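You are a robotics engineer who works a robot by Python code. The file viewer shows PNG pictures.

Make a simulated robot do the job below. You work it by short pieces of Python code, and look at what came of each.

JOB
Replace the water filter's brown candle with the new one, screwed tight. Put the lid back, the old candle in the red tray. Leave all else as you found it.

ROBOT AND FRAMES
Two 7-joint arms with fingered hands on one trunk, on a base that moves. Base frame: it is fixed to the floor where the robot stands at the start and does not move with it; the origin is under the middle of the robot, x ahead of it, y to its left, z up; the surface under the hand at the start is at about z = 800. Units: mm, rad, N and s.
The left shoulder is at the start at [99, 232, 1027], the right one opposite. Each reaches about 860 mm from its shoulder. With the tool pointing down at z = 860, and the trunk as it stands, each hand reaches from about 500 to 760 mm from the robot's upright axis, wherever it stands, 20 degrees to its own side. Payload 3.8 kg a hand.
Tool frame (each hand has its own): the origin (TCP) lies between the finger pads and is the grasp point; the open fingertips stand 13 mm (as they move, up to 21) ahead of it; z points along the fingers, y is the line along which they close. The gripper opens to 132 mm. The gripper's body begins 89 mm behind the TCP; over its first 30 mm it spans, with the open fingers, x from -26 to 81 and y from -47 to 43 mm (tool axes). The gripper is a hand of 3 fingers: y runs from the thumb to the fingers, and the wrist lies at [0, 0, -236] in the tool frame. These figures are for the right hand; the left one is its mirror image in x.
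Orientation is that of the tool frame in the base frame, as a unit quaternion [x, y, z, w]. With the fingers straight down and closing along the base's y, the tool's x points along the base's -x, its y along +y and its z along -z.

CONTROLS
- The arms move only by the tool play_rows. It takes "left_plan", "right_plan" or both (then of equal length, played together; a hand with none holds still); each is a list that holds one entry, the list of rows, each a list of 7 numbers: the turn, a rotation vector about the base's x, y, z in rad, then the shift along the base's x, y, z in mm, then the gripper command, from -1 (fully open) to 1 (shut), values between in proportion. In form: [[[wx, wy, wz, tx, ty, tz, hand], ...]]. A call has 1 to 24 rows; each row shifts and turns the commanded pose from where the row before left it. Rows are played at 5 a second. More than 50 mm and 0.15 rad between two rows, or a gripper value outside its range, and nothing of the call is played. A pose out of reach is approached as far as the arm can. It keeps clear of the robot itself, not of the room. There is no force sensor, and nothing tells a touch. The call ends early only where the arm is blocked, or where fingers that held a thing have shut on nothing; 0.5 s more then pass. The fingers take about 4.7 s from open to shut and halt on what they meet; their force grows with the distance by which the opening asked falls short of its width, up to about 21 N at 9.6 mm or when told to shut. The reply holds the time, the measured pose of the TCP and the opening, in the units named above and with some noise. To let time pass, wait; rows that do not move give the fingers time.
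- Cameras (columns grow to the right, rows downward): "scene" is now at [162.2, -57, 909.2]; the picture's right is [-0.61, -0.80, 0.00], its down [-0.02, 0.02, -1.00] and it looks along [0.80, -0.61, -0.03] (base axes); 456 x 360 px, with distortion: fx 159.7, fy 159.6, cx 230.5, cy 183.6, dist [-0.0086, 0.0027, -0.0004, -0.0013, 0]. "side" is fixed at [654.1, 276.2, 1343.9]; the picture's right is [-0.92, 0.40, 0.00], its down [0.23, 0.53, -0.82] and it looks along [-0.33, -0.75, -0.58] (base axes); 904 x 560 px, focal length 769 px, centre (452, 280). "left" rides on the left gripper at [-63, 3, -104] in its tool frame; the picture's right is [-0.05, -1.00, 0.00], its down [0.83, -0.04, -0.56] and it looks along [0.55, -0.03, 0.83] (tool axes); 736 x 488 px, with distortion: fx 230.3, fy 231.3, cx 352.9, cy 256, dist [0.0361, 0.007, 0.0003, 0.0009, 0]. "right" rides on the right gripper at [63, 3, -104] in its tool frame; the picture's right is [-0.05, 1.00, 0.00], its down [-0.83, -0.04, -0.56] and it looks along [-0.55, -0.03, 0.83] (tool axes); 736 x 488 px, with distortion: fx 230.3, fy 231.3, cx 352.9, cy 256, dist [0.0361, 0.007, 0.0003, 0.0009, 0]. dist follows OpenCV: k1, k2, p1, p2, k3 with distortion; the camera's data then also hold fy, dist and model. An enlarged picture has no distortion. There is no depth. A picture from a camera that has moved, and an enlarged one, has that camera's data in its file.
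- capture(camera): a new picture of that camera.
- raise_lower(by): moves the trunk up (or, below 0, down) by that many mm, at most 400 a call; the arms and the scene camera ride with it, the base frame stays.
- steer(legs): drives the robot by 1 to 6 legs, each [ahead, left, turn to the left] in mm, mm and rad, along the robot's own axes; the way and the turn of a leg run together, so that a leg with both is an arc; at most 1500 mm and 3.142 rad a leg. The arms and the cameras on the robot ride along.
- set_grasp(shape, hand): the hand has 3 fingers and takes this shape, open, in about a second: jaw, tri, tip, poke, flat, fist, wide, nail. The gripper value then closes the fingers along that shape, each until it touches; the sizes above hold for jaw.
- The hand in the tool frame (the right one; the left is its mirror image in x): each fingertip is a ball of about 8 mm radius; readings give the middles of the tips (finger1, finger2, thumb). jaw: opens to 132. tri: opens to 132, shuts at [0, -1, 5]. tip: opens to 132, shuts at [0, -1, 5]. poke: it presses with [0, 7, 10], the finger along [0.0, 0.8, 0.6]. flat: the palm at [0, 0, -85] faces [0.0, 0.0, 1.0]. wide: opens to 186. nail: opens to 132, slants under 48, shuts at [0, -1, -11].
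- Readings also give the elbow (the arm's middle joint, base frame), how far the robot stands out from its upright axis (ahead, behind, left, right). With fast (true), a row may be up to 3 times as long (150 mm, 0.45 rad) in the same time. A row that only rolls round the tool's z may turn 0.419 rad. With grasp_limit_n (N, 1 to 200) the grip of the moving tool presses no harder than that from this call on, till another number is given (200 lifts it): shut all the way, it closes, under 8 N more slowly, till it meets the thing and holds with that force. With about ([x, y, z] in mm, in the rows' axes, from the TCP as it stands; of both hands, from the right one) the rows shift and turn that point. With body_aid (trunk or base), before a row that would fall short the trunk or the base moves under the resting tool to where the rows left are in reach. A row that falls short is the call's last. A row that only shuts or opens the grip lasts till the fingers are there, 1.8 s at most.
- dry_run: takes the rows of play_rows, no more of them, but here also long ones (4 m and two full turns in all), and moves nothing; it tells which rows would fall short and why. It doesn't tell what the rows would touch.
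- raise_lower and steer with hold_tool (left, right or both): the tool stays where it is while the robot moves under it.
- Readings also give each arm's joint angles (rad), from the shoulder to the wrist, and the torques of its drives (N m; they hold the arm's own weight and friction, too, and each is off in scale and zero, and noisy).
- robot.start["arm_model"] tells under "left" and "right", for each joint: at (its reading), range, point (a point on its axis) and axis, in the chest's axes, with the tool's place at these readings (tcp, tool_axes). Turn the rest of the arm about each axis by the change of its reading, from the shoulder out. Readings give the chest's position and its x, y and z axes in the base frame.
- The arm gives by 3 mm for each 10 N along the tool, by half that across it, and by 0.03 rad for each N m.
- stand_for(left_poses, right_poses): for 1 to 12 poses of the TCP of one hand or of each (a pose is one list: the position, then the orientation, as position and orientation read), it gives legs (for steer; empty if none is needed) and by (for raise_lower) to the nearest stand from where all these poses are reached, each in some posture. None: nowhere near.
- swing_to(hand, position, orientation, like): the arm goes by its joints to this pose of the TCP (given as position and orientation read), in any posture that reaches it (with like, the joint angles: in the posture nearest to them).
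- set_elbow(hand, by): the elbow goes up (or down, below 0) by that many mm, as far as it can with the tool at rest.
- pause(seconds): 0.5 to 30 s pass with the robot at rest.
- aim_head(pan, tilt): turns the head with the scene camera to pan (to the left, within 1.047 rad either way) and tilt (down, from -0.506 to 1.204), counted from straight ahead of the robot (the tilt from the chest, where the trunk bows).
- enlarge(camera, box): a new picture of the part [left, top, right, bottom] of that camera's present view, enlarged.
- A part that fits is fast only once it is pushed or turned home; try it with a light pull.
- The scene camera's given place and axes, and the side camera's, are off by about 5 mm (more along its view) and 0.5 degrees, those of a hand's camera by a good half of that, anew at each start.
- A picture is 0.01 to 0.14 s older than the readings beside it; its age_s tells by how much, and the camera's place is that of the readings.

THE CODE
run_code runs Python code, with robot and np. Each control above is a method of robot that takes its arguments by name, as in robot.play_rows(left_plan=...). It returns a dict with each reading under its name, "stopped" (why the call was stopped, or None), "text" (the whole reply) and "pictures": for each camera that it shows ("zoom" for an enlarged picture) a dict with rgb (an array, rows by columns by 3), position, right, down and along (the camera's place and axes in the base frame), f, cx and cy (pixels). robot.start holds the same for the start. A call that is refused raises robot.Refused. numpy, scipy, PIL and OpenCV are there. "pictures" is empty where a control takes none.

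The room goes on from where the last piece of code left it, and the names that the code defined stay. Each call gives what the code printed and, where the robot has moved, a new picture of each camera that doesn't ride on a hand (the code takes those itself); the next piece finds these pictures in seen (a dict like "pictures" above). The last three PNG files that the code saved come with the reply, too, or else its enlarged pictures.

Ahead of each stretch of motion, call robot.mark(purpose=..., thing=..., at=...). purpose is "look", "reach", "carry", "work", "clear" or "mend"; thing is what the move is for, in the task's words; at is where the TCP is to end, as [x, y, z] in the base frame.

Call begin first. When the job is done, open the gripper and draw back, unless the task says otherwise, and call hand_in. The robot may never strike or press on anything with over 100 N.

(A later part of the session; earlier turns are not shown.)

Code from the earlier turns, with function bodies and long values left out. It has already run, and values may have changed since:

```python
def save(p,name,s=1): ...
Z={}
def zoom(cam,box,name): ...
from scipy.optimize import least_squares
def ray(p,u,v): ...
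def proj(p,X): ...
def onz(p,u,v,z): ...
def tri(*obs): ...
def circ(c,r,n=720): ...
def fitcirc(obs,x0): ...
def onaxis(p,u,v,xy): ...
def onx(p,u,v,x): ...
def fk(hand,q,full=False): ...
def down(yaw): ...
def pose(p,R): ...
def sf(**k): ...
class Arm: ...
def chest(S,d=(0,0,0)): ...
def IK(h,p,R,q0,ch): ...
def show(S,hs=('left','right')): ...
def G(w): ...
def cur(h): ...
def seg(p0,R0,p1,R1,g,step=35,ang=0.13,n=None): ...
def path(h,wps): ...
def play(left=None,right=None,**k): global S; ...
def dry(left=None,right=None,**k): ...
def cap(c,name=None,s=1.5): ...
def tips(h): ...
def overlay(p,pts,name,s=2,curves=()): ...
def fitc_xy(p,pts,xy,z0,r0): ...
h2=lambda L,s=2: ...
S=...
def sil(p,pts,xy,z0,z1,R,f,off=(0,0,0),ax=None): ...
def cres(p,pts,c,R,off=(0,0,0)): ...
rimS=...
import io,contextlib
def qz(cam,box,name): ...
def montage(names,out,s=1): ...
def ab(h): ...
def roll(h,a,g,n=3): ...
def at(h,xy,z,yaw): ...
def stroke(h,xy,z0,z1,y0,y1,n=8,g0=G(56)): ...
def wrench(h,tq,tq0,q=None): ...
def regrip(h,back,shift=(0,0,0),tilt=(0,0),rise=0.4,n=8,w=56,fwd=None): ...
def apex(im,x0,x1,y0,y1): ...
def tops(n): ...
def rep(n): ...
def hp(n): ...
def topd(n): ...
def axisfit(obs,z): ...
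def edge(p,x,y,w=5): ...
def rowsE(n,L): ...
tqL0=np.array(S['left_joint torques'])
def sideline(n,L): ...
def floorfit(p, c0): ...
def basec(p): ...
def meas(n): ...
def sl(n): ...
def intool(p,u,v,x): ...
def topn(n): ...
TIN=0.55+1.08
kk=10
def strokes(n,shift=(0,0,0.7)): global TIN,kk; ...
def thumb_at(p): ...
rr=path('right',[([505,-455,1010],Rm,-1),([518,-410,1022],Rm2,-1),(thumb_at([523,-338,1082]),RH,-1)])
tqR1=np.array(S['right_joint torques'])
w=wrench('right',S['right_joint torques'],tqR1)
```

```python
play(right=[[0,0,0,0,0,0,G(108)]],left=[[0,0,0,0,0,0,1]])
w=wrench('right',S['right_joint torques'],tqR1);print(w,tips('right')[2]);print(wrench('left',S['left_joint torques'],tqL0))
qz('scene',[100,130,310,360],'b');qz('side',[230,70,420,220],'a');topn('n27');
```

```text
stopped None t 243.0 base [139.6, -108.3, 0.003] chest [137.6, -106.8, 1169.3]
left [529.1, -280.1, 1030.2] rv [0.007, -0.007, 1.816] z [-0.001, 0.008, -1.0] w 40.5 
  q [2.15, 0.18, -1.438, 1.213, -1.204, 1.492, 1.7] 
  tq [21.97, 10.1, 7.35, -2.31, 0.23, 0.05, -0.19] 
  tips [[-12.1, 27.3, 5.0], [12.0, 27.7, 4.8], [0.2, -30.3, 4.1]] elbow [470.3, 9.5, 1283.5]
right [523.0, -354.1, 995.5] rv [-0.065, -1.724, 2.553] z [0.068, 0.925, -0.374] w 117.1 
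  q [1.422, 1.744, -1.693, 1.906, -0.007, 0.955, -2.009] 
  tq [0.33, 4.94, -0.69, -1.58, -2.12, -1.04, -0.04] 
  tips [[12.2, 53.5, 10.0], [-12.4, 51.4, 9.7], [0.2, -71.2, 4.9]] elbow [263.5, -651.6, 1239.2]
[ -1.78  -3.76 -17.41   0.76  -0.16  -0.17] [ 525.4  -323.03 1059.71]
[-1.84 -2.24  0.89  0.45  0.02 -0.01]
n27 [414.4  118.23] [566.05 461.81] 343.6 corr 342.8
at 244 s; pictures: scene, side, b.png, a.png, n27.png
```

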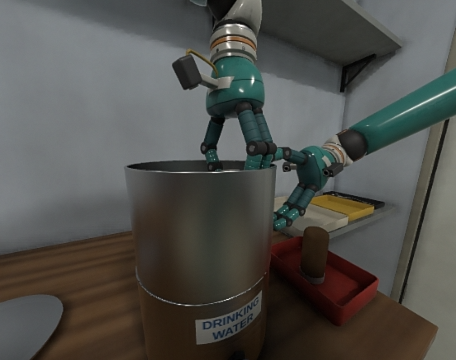

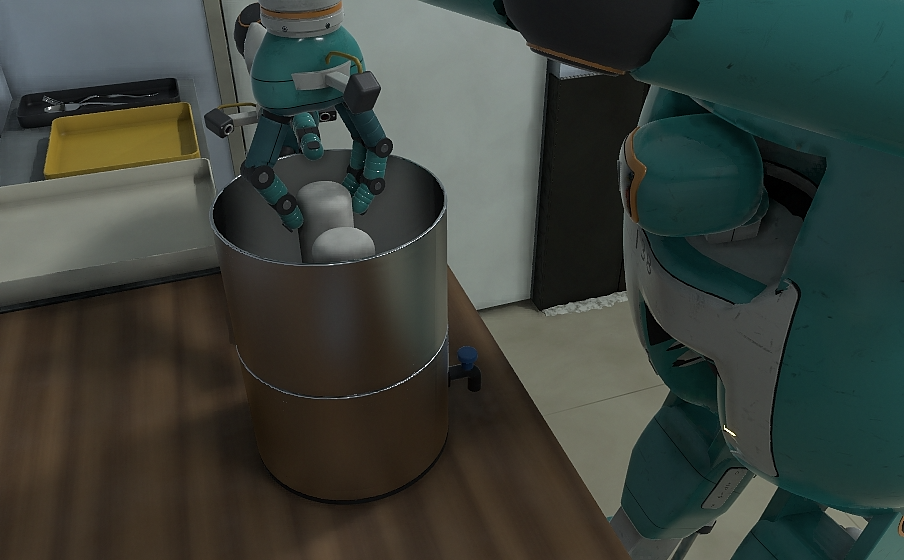

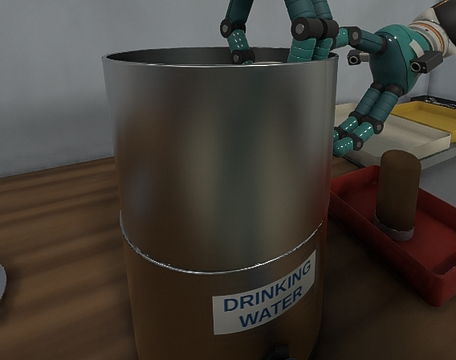

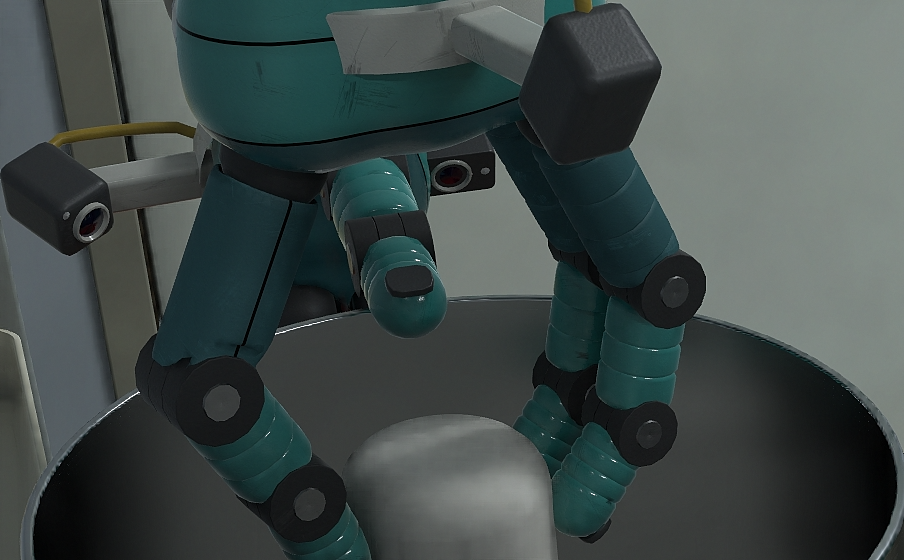

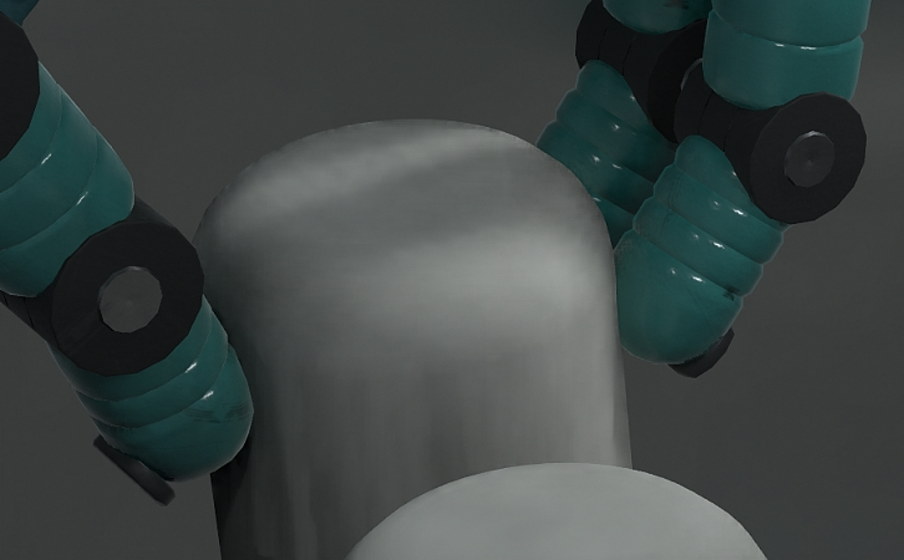

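```python
def turn(a,n):
    global kk,TIN
    with contextlib.redirect_stdout(io.StringIO()):
        ok=play(left=[[0,0,-a/n,0,0,-0.5*a/n,1]]*n)
    kk+=1;TIN+=a
    w=wrench('left',S['left_joint torques'],tqL0)
    print('turns %.3f'%(TIN/6.283),'yaw %.3f'%(cur('left')[1]*down(0).inv()).as_rotvec()[2],S['left_position'],S['left_width'],'j7',S['left_joint torques'][6],w,S['stopped']);topn('n%d'%kk)
    return ok
for a,n in [(0.5,4),(0.2,2),(0.15,2),(0.12,2),(0.1,2)]:
    if not turn(a,n) or S['left_joint torques'][6]<-0.42: break
qz('scene',[100,130,310,360],'b');qz('side',[230,70,420,220],'a');qz('left',[270,140,440,300],'c');
```

```text
turns 2.917 yaw 1.315 [529.0, -280.4, 1028.9] 40.4 j7 -0.11 [-1.38 -4.04 -0.39  0.66 -0.06  0.07] None
n26 [414.55 118.9 ] [565.73 461.61] 342.7 corr 341.9
turns 2.949 yaw 1.114 [529.0, -280.2, 1028.9] 40.4 j7 -0.21 [-2.72 -1.01  0.25  0.26 -0.01 -0.03] None
n27 [414.57 119.56] [566.12 461.73] 342.2 corr 341.4
turns 2.973 yaw 0.969 [529.3, -280.4, 1028.7] 40.4 j7 -0.29 [-2.71 -3.42 -4.67  0.45 -0.1  -0.11] None
n28 [414.19 119.55] [565.34 461.46] 341.9 corr 341.1
turns 2.992 yaw 0.858 [529.4, -280.4, 1028.8] 40.4 j7 -0.36 [-2.5  -4.2  -1.91  0.69 -0.07 -0.17] None
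n29 [414.57 119.65] [564.88 461.4 ] 341.8 corr 340.9
turns 3.008 yaw 0.756 [529.5, -280.3, 1028.8] 40.9 j7 -0.44 [-2.9  -2.89 -0.95  0.75  0.05 -0.25] None
n30 [414.92 119.92] [565.13 461.59] 341.7 corr 340.8
at 254 s; pictures: scene, side, b.png, a.png, c.png
```

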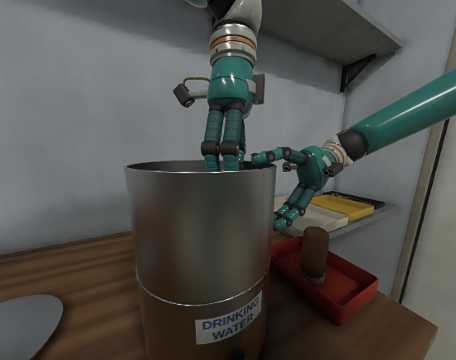

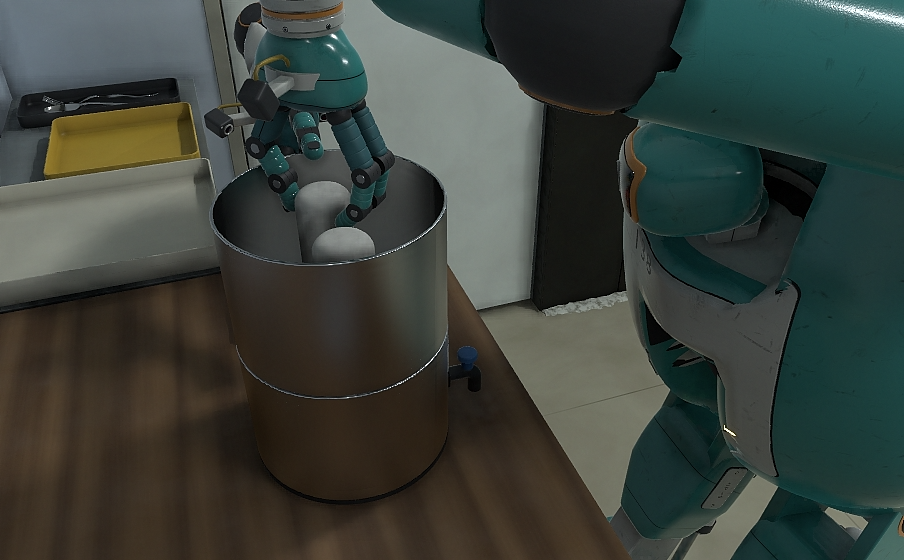

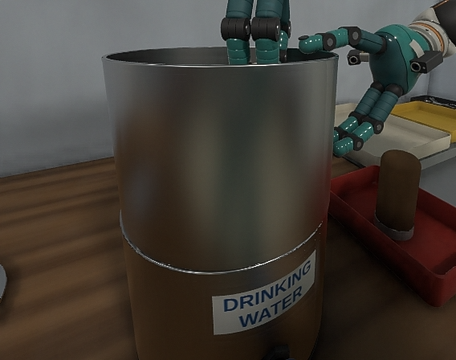

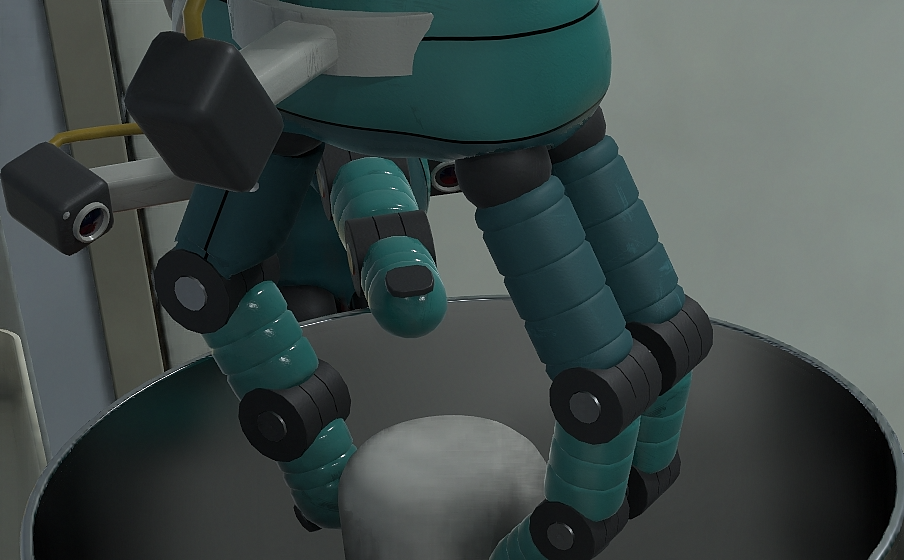

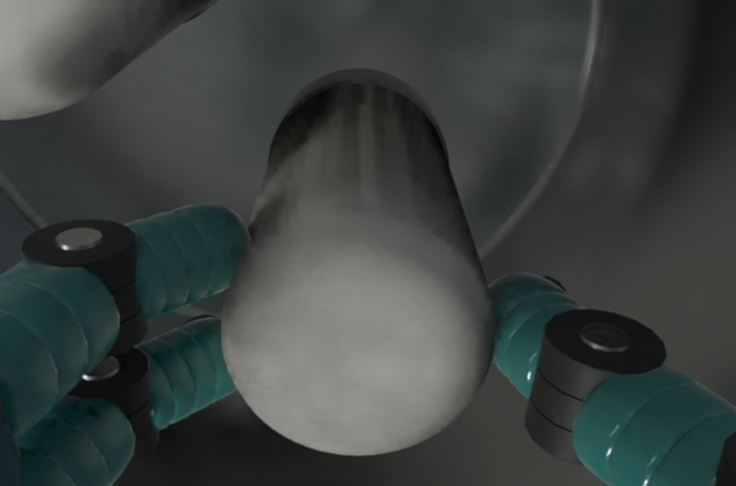

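```python
play(left=[[0,0,0.03,0,0,0.5,1],[0,0,0,0,0,0,G(54)]]+[[0,0,0.28,0,0,0,G(54)]]*3+[[0,0,0,0,0,0,1]])
qz('left',[270,140,440,300],'c0');topn('m0')
for a,n in [(0.1,2),(0.08,2),(0.08,2),(0.08,2)]:
    if not turn(a,n) or S['left_joint torques'][6]<-0.6: break
qz('scene',[100,130,310,360],'b');qz('side',[230,70,420,220],'a');qz('left',[270,140,440,300],'c');montage(['c0','c'],'m1')
```

```text
stopped None t 259.4 base [139.6, -108.3, 0.003] chest [137.4, -106.8, 1169.2]
left [529.0, -280.3, 1028.4] rv [0.007, -0.004, 1.622] z [-0.002, 0.007, -1.0] w 41.2 
  q [2.135, 0.18, -1.419, 1.215, -1.227, 1.503, 1.51] 
  tq [20.84, 9.44, 6.75, -2.09, 0.1, 0.12, -0.16] 
  tips [[-12.1, 27.3, 5.0], [12.0, 27.7, 4.8], [0.2, -30.3, 4.1]] elbow [471.6, 12.5, 1278.6]
m0 [409.42 121.45] [565.28 461.61] 340.2 corr 339.8
turns 3.024 yaw 1.528 [528.9, -280.4, 1028.5] 41.0 j7 -0.47 [-2.37 -2.23 -0.52  0.3   0.28 -0.29] None
n31 [413.46 119.78] [564.73 461.37] 341.6 corr 340.8
turns 3.037 yaw 1.458 [529.2, -279.9, 1028.5] 41.0 j7 -0.76 [-2.12 -3.51 -0.41  0.44 -0.21 -0.58] None
n32 [414.18 119.69] [562.8  461.41] 341.7 corr 340.7
at 264 s; pictures: scene, side, a.png, c.png, m1.png
```

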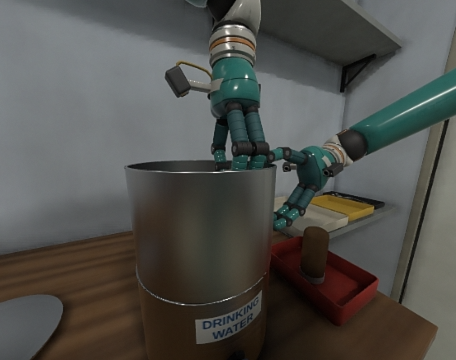

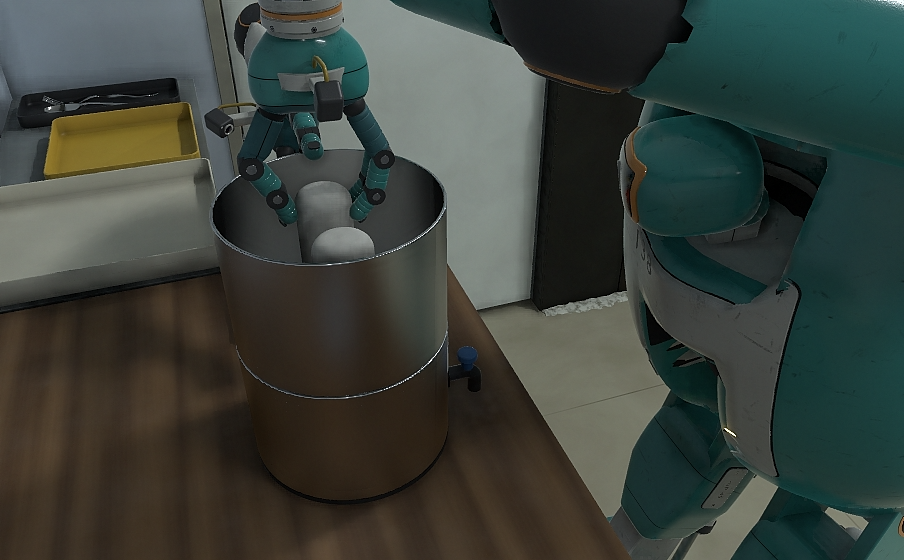

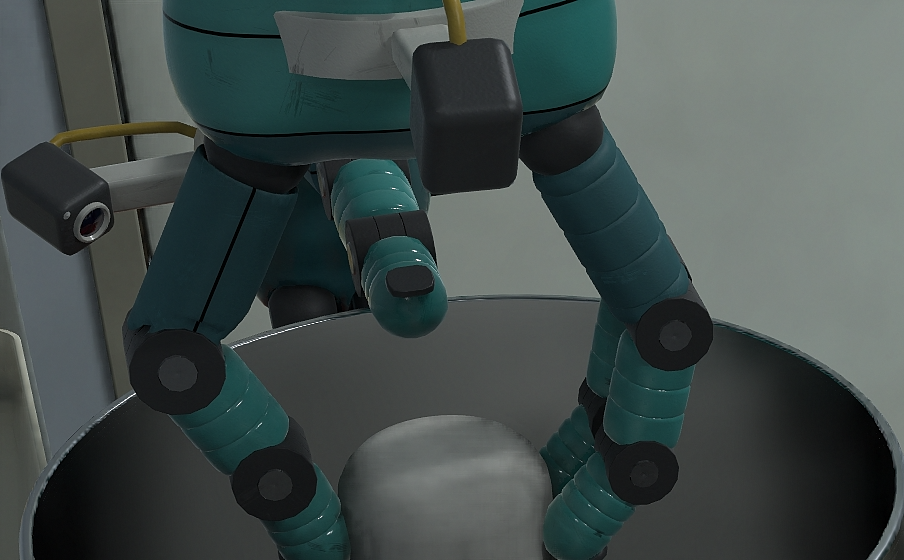

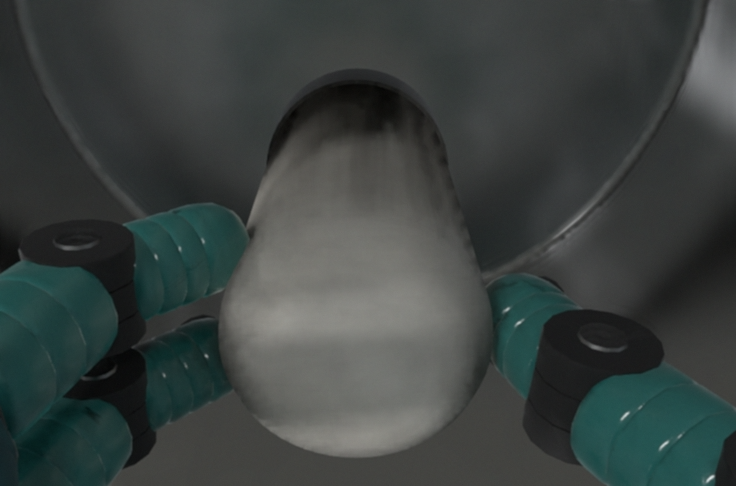

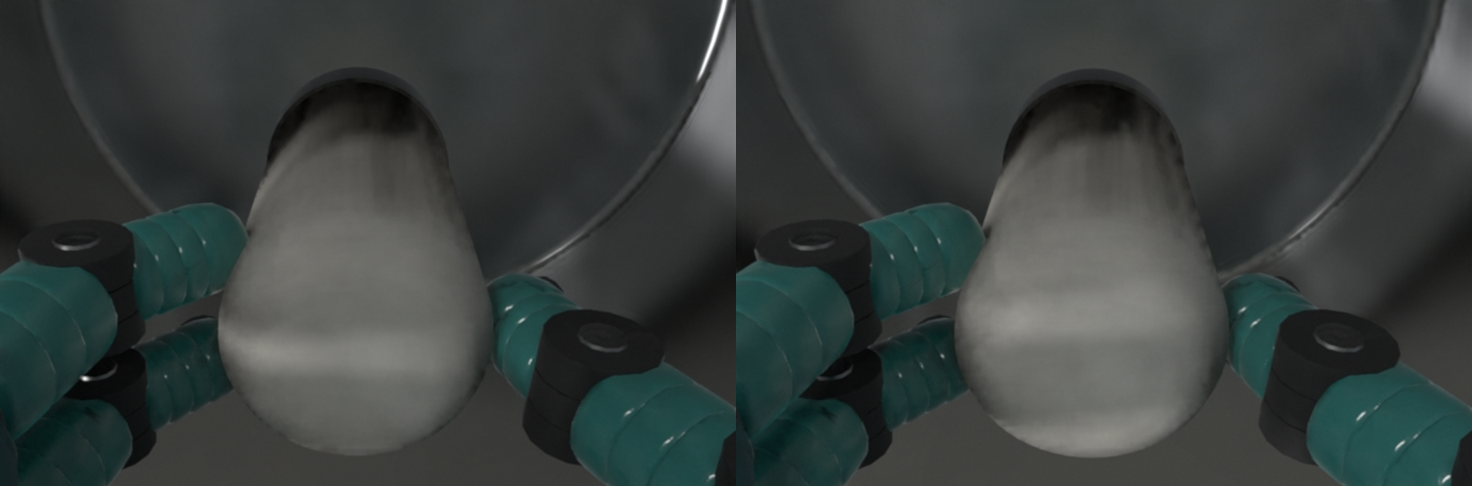

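```python
robot.mark(purpose='clear',thing='new candle',at=[529,-280,1095])
play(left=[[0,0,0.025,0,0,0,1],[0,0,0,0,0,0,G(58)]])
play(right=[[0,0,0,0,0,0,-1]])
YL=1.48
rr=[[0,0,0,0,0,10,-1],[0,0,0,0,-8,18,-1],[0,0,0,-2,-25,15,-1],[0,0,0,-2,-30,10,-1],[0,0,0,-2,-25,5,-1]]
dry(right=rr)
play(left=[[0,0,0,0,0,d,G(58)] for d in (15,25,28)]+[[0,0,0,6,25,8,G(62)],[0,0,0,10,35,0,G(62)]],right=rr)
robot.mark(purpose='reach',thing='lid',at=[641,58,841])
lr=path('left',[([590,-70,1100],down(YL),G(66)),([630,30,1030],down(YL),G(66)),([641,58,950],down(YL),G(66)),([641,58,890],down(YL),G(66))])
play(left=lr)
qz('left',[200,30,520,300],'l8');qz('side',[190,120,490,300],'rim2');topn('fin');qz('scene',[100,70,310,200],'rim2s');save(Z['rim2s'],'rim2s.png',2);save(Z['l8'],'l8.png',1.5);save(Z['rim2'],'rim2.png')
```

```text
stopped None t 265.5 base [139.6, -108.3, 0.003] chest [137.2, -106.8, 1169.3]
left [529.6, -281.3, 1030.6] rv [0.0, -0.004, 1.458] z [0.003, 0.003, -1.0] w 57.8 
  q [2.128, 0.18, -1.405, 1.218, -1.243, 1.511, 1.356] 
  tq [20.69, 10.99, 5.9, -2.38, -0.29, 0.09, -0.15] 
  tips [[-12.1, 37.1, 5.0], [11.5, 37.9, 4.6], [-0.3, -38.3, 4.2]] elbow [469.2, 7.7, 1274.2]
stopped None t 266.7 base [139.6, -108.3, 0.003] chest [138.3, -108.0, 1168.3]
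right [521.3, -355.8, 990.2] rv [-0.065, -1.706, 2.563] z [0.069, 0.92, -0.386] w 132.3 
  q [1.419, 1.744, -1.698, 1.908, -0.021, 0.942, -2.007] 
  tq [5.04, 5.37, 5.45, -0.35, -0.09, 0.08, 0.03] 
  tips [[12.3, 74.9, 5.3], [-11.9, 74.7, 5.3], [-1.0, -78.9, 3.2]] elbow [263.5, -649.8, 1240.1]
every row is in reach
right fingertips at the last pose, as now bent (base frame): [[526.0, -469.0, 976.0], [502.0, -467.0, 976.0], [518.0, -410.0, 1118.0]]
stopped None t 268.8 base [139.6, -108.3, 0.003] chest [138.4, -108.2, 1168.3]
left [545.4, -221.4, 1107.0] rv [0.002, -0.004, 1.46] z [0.002, 0.004, -1.0] w 61.1 
  q [2.182, 0.382, -1.333, 1.319, -1.173, 1.63, 1.309] 
  tq [21.02, 8.93, 6.07, -2.66, -0.2, 0.05, -0.19] 
  tips [[-11.6, 36.9, 4.9], [12.4, 37.7, 4.9], [0.0, -40.0, 4.6]] elbow [470.6, 65.3, 1317.4]
right [517.8, -443.0, 1042.5] rv [-0.065, -1.7, 2.57] z [0.068, 0.918, -0.391] w 132.3 
  q [1.426, 1.868, -1.635, 1.712, -0.051, 1.265, -1.939] 
  tq [4.51, 6.0, 7.14, -0.76, 0.54, 0.21, -0.01] 
  tips [[12.3, 74.9, 5.3], [-11.9, 74.7, 5.3], [0.2, -75.4, 4.2]] elbow [227.6, -653.7, 1256.5]
stopped None t 272.0 base [139.6, -108.3, 0.003] chest [138.9, -108.1, 1168.2]
left [641.4, 57.9, 884.4] rv [0.009, -0.004, 1.476] z [-0.002, 0.009, -1.0] w 65.1 
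  q [1.648, 0.955, -1.501, 1.637, -1.52, 1.326, 0.929] 
  tq [20.91, 7.5, 6.72, -1.56, -0.36, 0.04, -0.18] 
  tips [[-11.6, 41.5, 5.2], [11.5, 41.9, 4.9], [0.0, -41.8, 4.2]] elbow [465.3, 286.0, 1194.0]
fin [414.11 119.67] [563.45 461.57] 341.9 corr 340.9
at 272 s; pictures: scene, side, rim2s.png, l8.png, rim2.png
```

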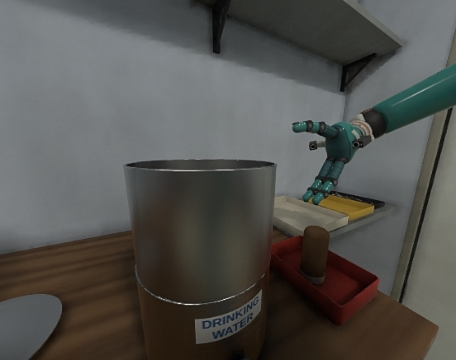

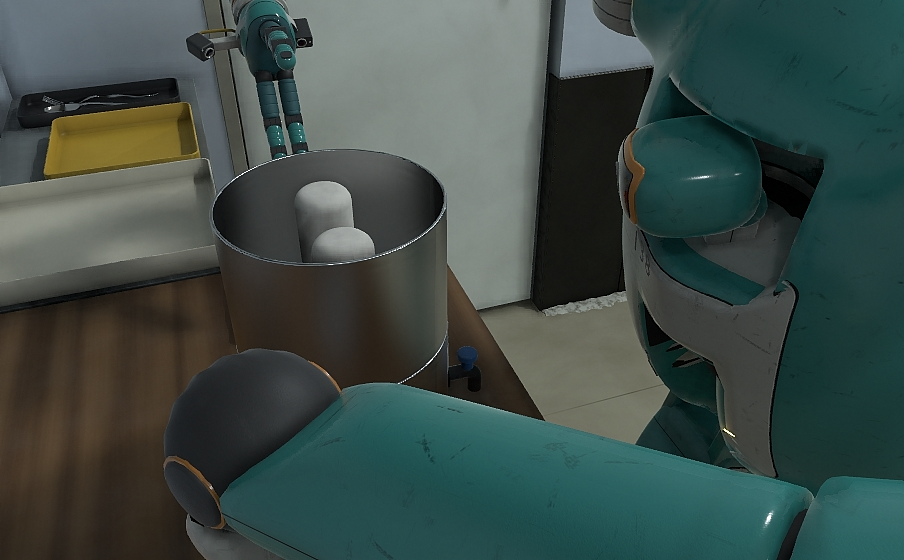

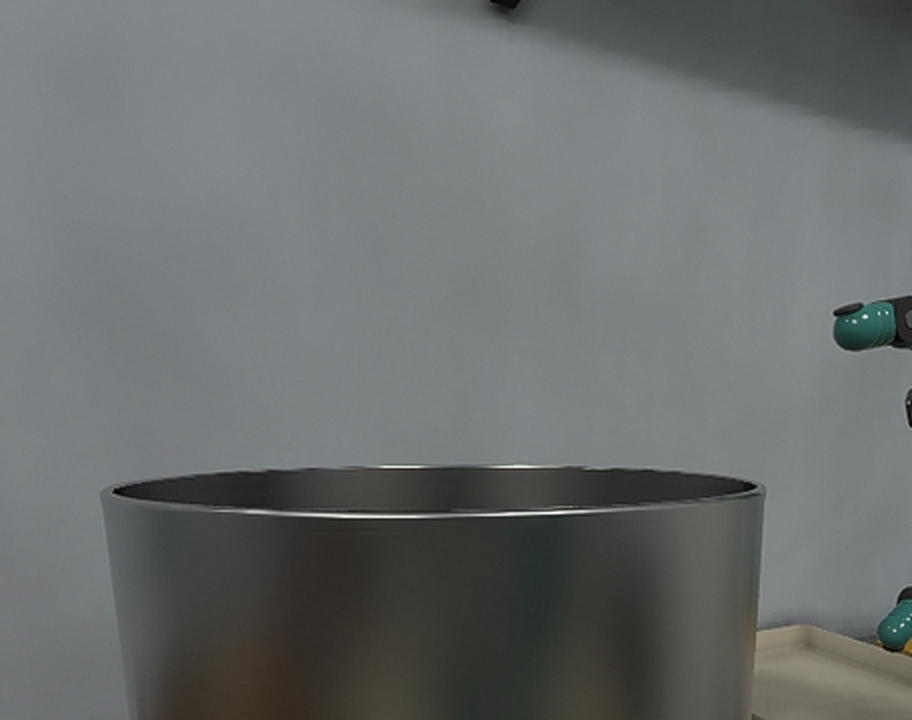

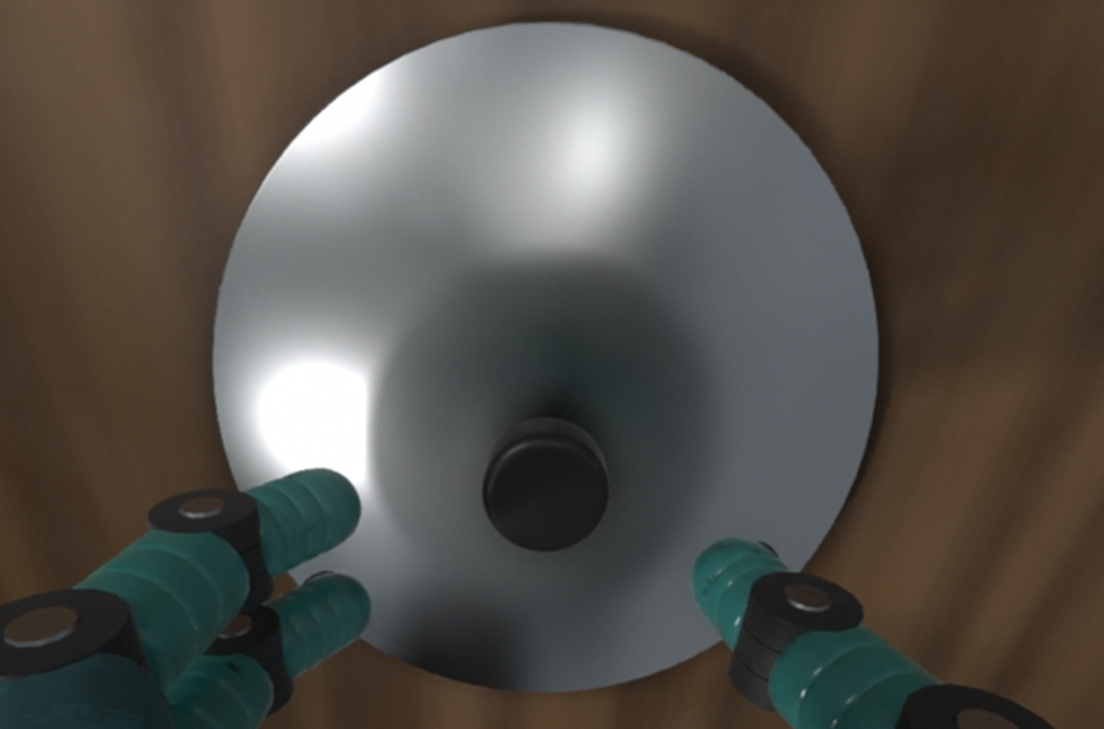

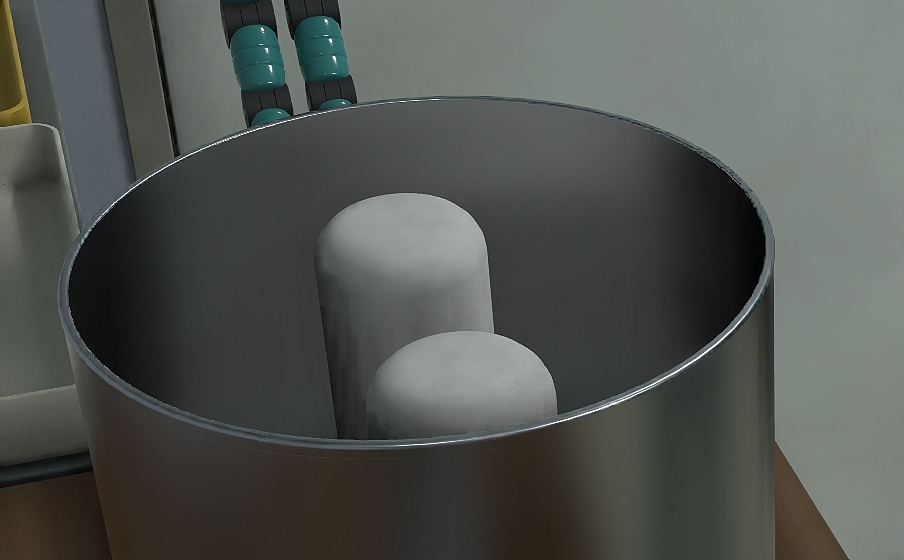

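```python
P_,R_=cur('left');k=onz(Z['l8'],545.5/1.5,493/1.5,842);print(k,R_.inv().apply(k-P_))
rim2=[(58,295),(101,377),(200,425),(400,449),(600,409),(740,323),(775,250),(735,170),(600,111),(465,95),(295,115),(145,174)]
s0=least_squares(lambda x:cres(Z['side_in'],rimS,[x[0],x[1],1050],x[2]),[528,-238,91]);s1=least_squares(lambda x:cres(Z['rim2'],rim2,[x[0],x[1],1050],x[2]),[528,-238,91]);print(s0.x,s1.x,'rim moved',s1.x-s0.x)
t=k-down(YL).apply([0.7,-0.2,0]);t[2]=841
play(left=path('left',[(t,down(YL),G(52),dict(n=3))])+[[0,0,0,0,0,0,1]])
cap('left','l9');
```

```text
[641.45  55.71 842.  ] [ 2.53 -0.39 42.38]
[ 528.65 -241.23   91.14] [ 530.32 -243.59   91.34] rim moved [ 1.67 -2.36  0.2 ]
stopped None t 275.2 base [139.6, -108.3, 0.003] chest [138.8, -108.1, 1168.2]
left [641.6, 56.0, 844.2] rv [-0.002, 0.002, 1.487] z [-0.0, -0.003, -1.0] w 23.5 
  q [1.583, 0.916, -1.52, 1.595, -1.571, 1.258, 0.929] 
  tq [22.21, 7.22, 7.19, -1.4, -0.26, 0.16, -0.19] 
  tips [[-12.1, 17.7, 5.0], [12.1, 14.6, 4.2], [0.3, -23.0, 4.1]] elbow [467.0, 280.4, 1173.2]
at 275 s; pictures: scene, side, l9.png
```

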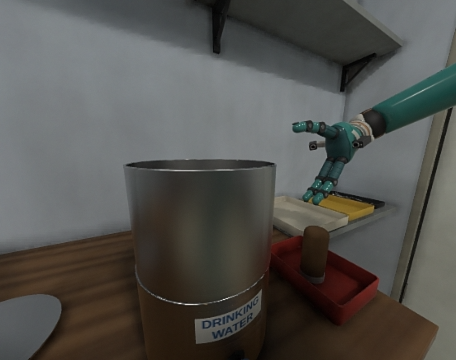

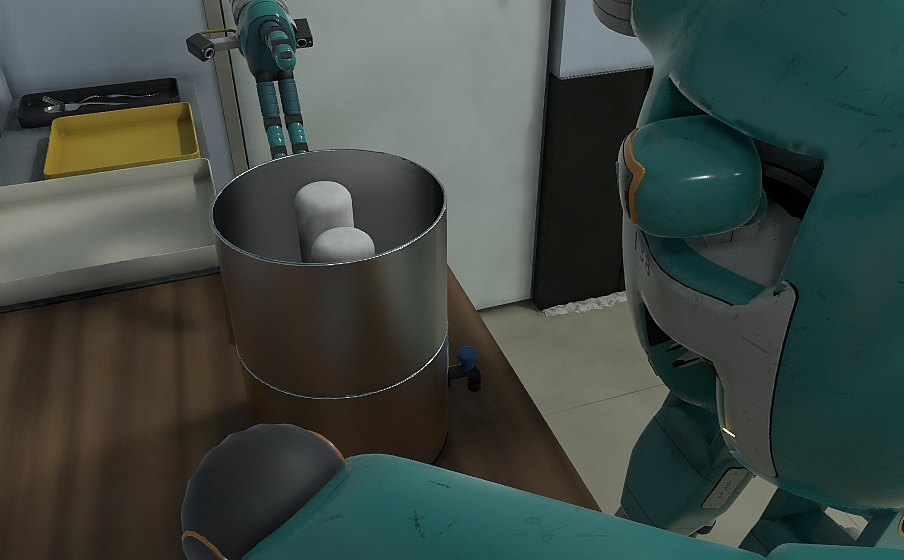

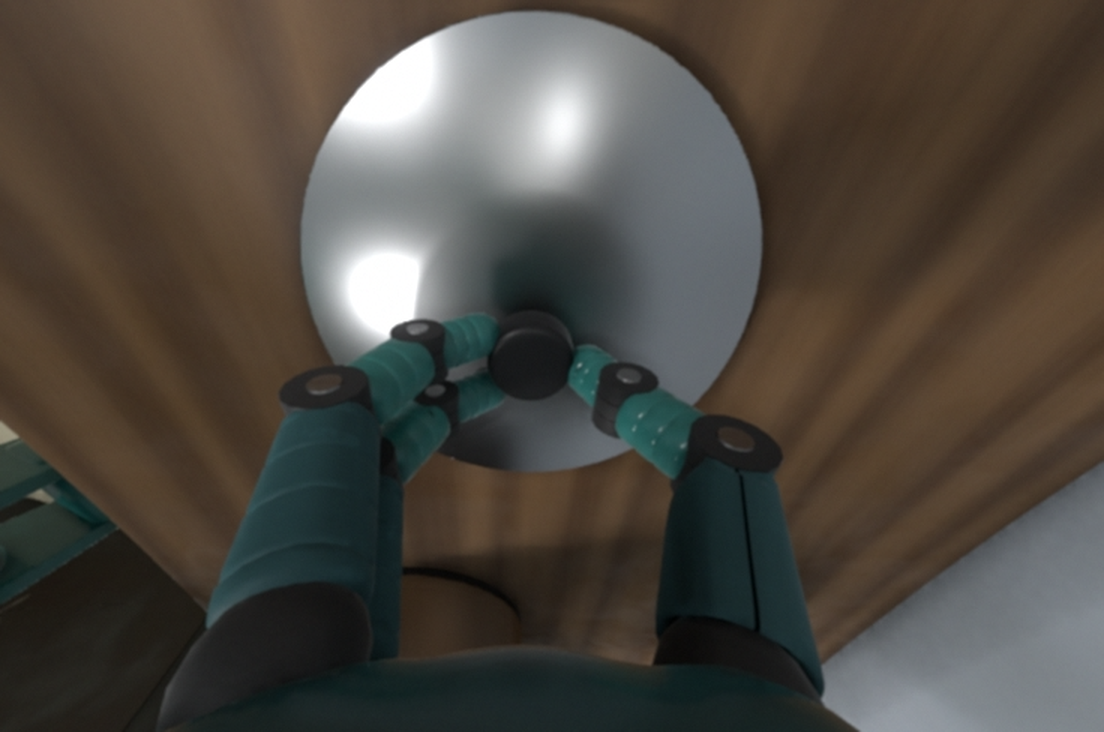

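```python
robot.mark(purpose='carry',thing='lid',at=[530,-242,1091])
play(left=[[0,0,0,0,0,8,1],[0,0,0,0,0,17,1]])
p=cap('left','l10')
def lidtop(p):
    g=p['rgb'].astype(float);c=(g[:60,345:365,2]-g[:60,345:365,0]).mean(1);return int(np.argmax(c>-8))
print(lidtop(Z['l9']),lidtop(p))
if S['left_width']>21 and abs(lidtop(Z['l9'])-lidtop(p))<6:
    lr=path('left',[([641,56,1020],None,1),([622,0,1110],None,1),([575,-120,1135],None,1),([536,-225,1132],None,1),([530,-242,1116],None,1,dict(n=2))])
    play(left=lr)
    cap('left','l10');qz('side',[190,100,490,280],'h_side');qz('scene',[100,70,310,200],'h_scene');save(Z['h_scene'],'h_scene.png',2)
```

```text
stopped None t 276.1 base [139.6, -108.3, 0.003] chest [138.4, -108.1, 1168.7]
left [643.3, 57.6, 870.4] rv [-0.002, 0.002, 1.487] z [-0.0, -0.003, -1.0] w 23.1 
  q [1.628, 0.944, -1.518, 1.618, -1.529, 1.286, 0.925] 
  tq [22.74, 7.35, 7.34, -1.56, -0.12, 0.02, -0.17] 
  tips [[-12.0, 17.3, 4.4], [12.6, 13.3, 5.5], [0.8, -22.6, 4.1]] elbow [462.7, 285.4, 1188.2]
7 10
stopped None t 280.5 base [139.6, -108.3, 0.003] chest [138.6, -108.0, 1168.5]
left [527.3, -245.0, 1118.6] rv [-0.004, 0.004, 1.485] z [-0.0, -0.006, -1.0] w 22.7 
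  q [2.224, 0.332, -1.318, 1.285, -1.147, 1.634, 1.368] 
  tq [21.07, 11.19, 6.81, -2.69, -0.29, 0.04, -0.21] 
  tips [[-12.0, 17.3, 4.4], [12.6, 13.3, 5.5], [0.8, -22.6, 4.1]] elbow [466.3, 47.0, 1319.0]
at 280 s; pictures: scene, side, l10.png, h_side.png, h_scene.png
```

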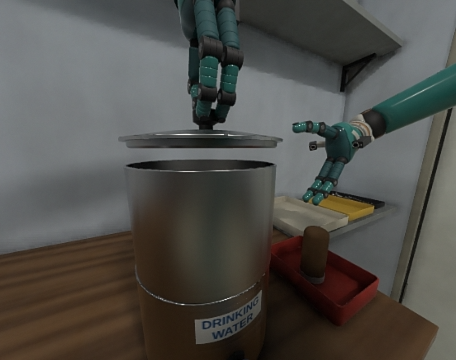

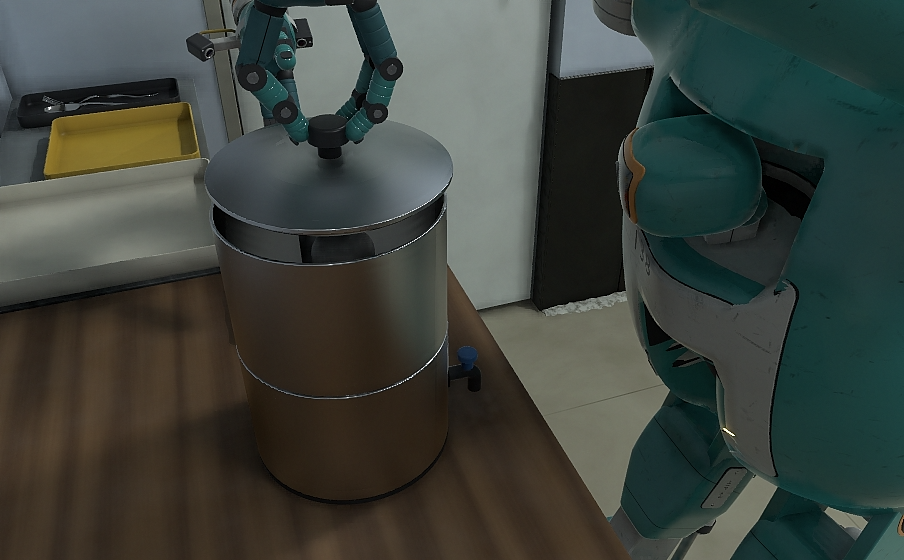

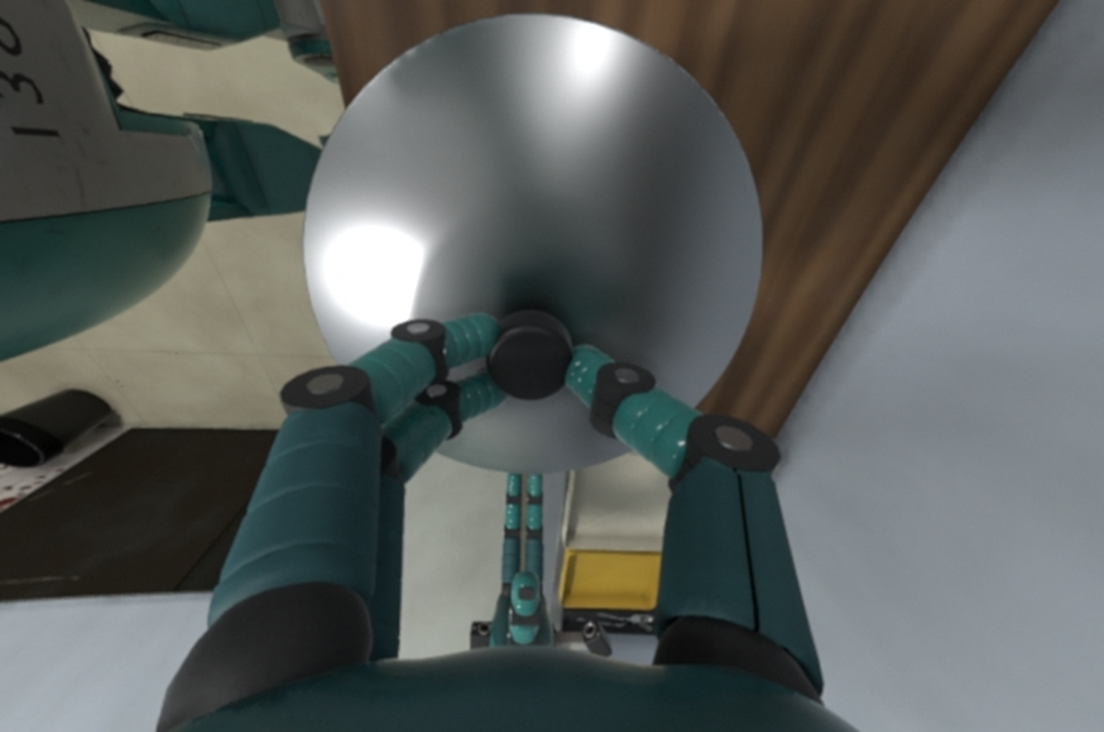

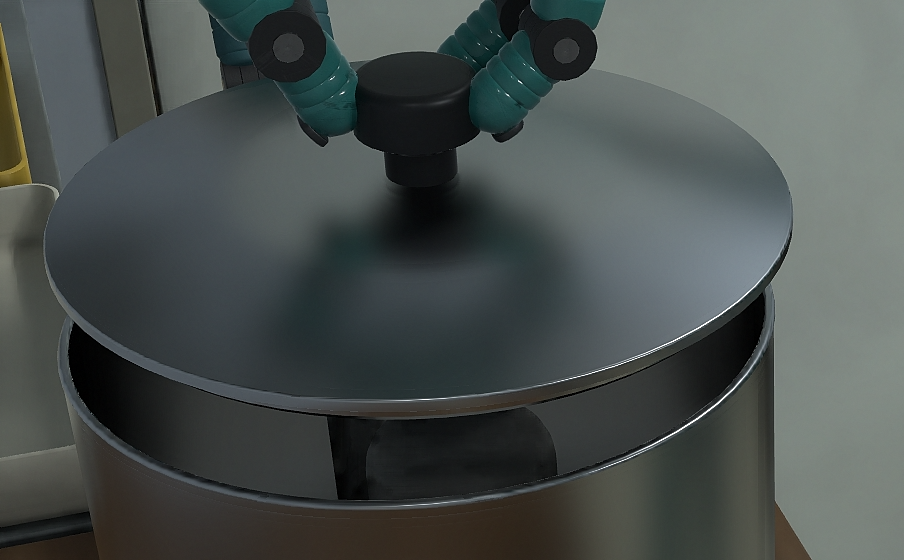

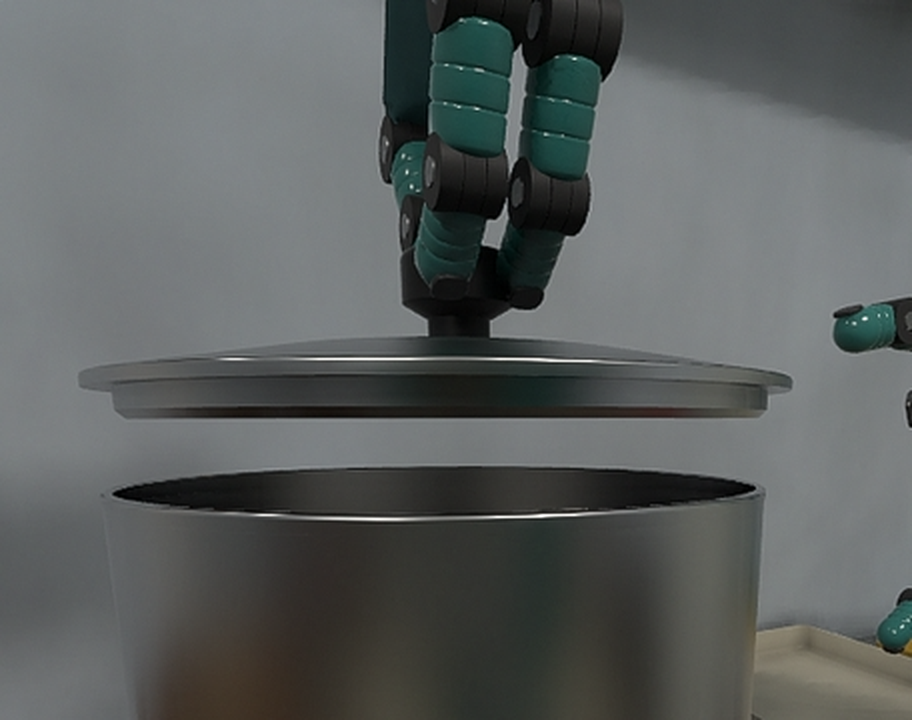

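```python
def centre2(obs):
    A=[];b=[];half=[]
    for p,a,c in obs:
        o,r1=ray(p,*a);o,r2=ray(p,*c);a1=np.arctan2(r1[1],r1[0]);a2=np.arctan2(r2[1],r2[0]);m=(a1+a2)/2
        n=np.array([-np.sin(m),np.cos(m)]);A.append(n);b.append(n@o[:2]);half.append((o[:2],abs(a1-a2)/2))
    x=np.linalg.solve(A,b);return x,[round(float(np.linalg.norm(x-o)*np.sin(h)),1) for o,h in half]
cl=centre2([(Z['h_side'],(43,248),(793,210)),(Z['h_scene'],(78/2,381/2),(793/2,383/2))])
cr=centre2([(Z['h_side'],(58,357),(775,312)),(Z['h_scene'],(99/2,496/2),(767/2,493/2))])
print(cl,cr,cr[0]-cl[0])
```

```text
(array([ 526.78, -242.59]), [92.4, 93.7]) (array([ 530.32, -241.77]), [90.7, 92.0]) [3.54 0.82]
at 280 s; pictures: none, as the robot has not moved
```

```python
tqL1=np.array(S['left_joint torques'])
play(left=[[0,0,0,3.2,1.0,-7,1],[0,0,0,0,0,-6,1],[0,0,0,0,0,-4,1],[0,0,0,0,0,-3,1],[0,0,0,0,0,-2.5,1],[0,0,0,0,0,-2.5,1]])
print(wrench('left',S['left_joint torques'],tqL1))
qz('side',[190,100,490,280],'h_side');qz('scene',[100,110,310,240],'h_scene');save(Z['h_scene'],'h_scene.png',2);cap('right','r8');
```

```text
stopped None t 282.0 base [139.6, -108.3, 0.003] chest [138.4, -108.5, 1168.6]
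left [532.1, -242.7, 1094.9] rv [-0.007, 0.007, 1.487] z [-0.0, -0.008, -1.0] w 23.2 
  q [2.187, 0.335, -1.339, 1.325, -1.175, 1.592, 1.381] 
  tq [15.9, 7.88, 3.36, -1.59, 0.02, 0.65, -0.18] 
  tips [[-11.6, 17.3, 4.6], [12.6, 13.3, 5.5], [0.8, -22.6, 4.1]] elbow [472.8, 53.4, 1311.6]
[  0.21   0.27 -11.56   0.47   0.42   0.03]
at 282 s; pictures: scene, side, h_side.png, h_scene.png, r8.png
```

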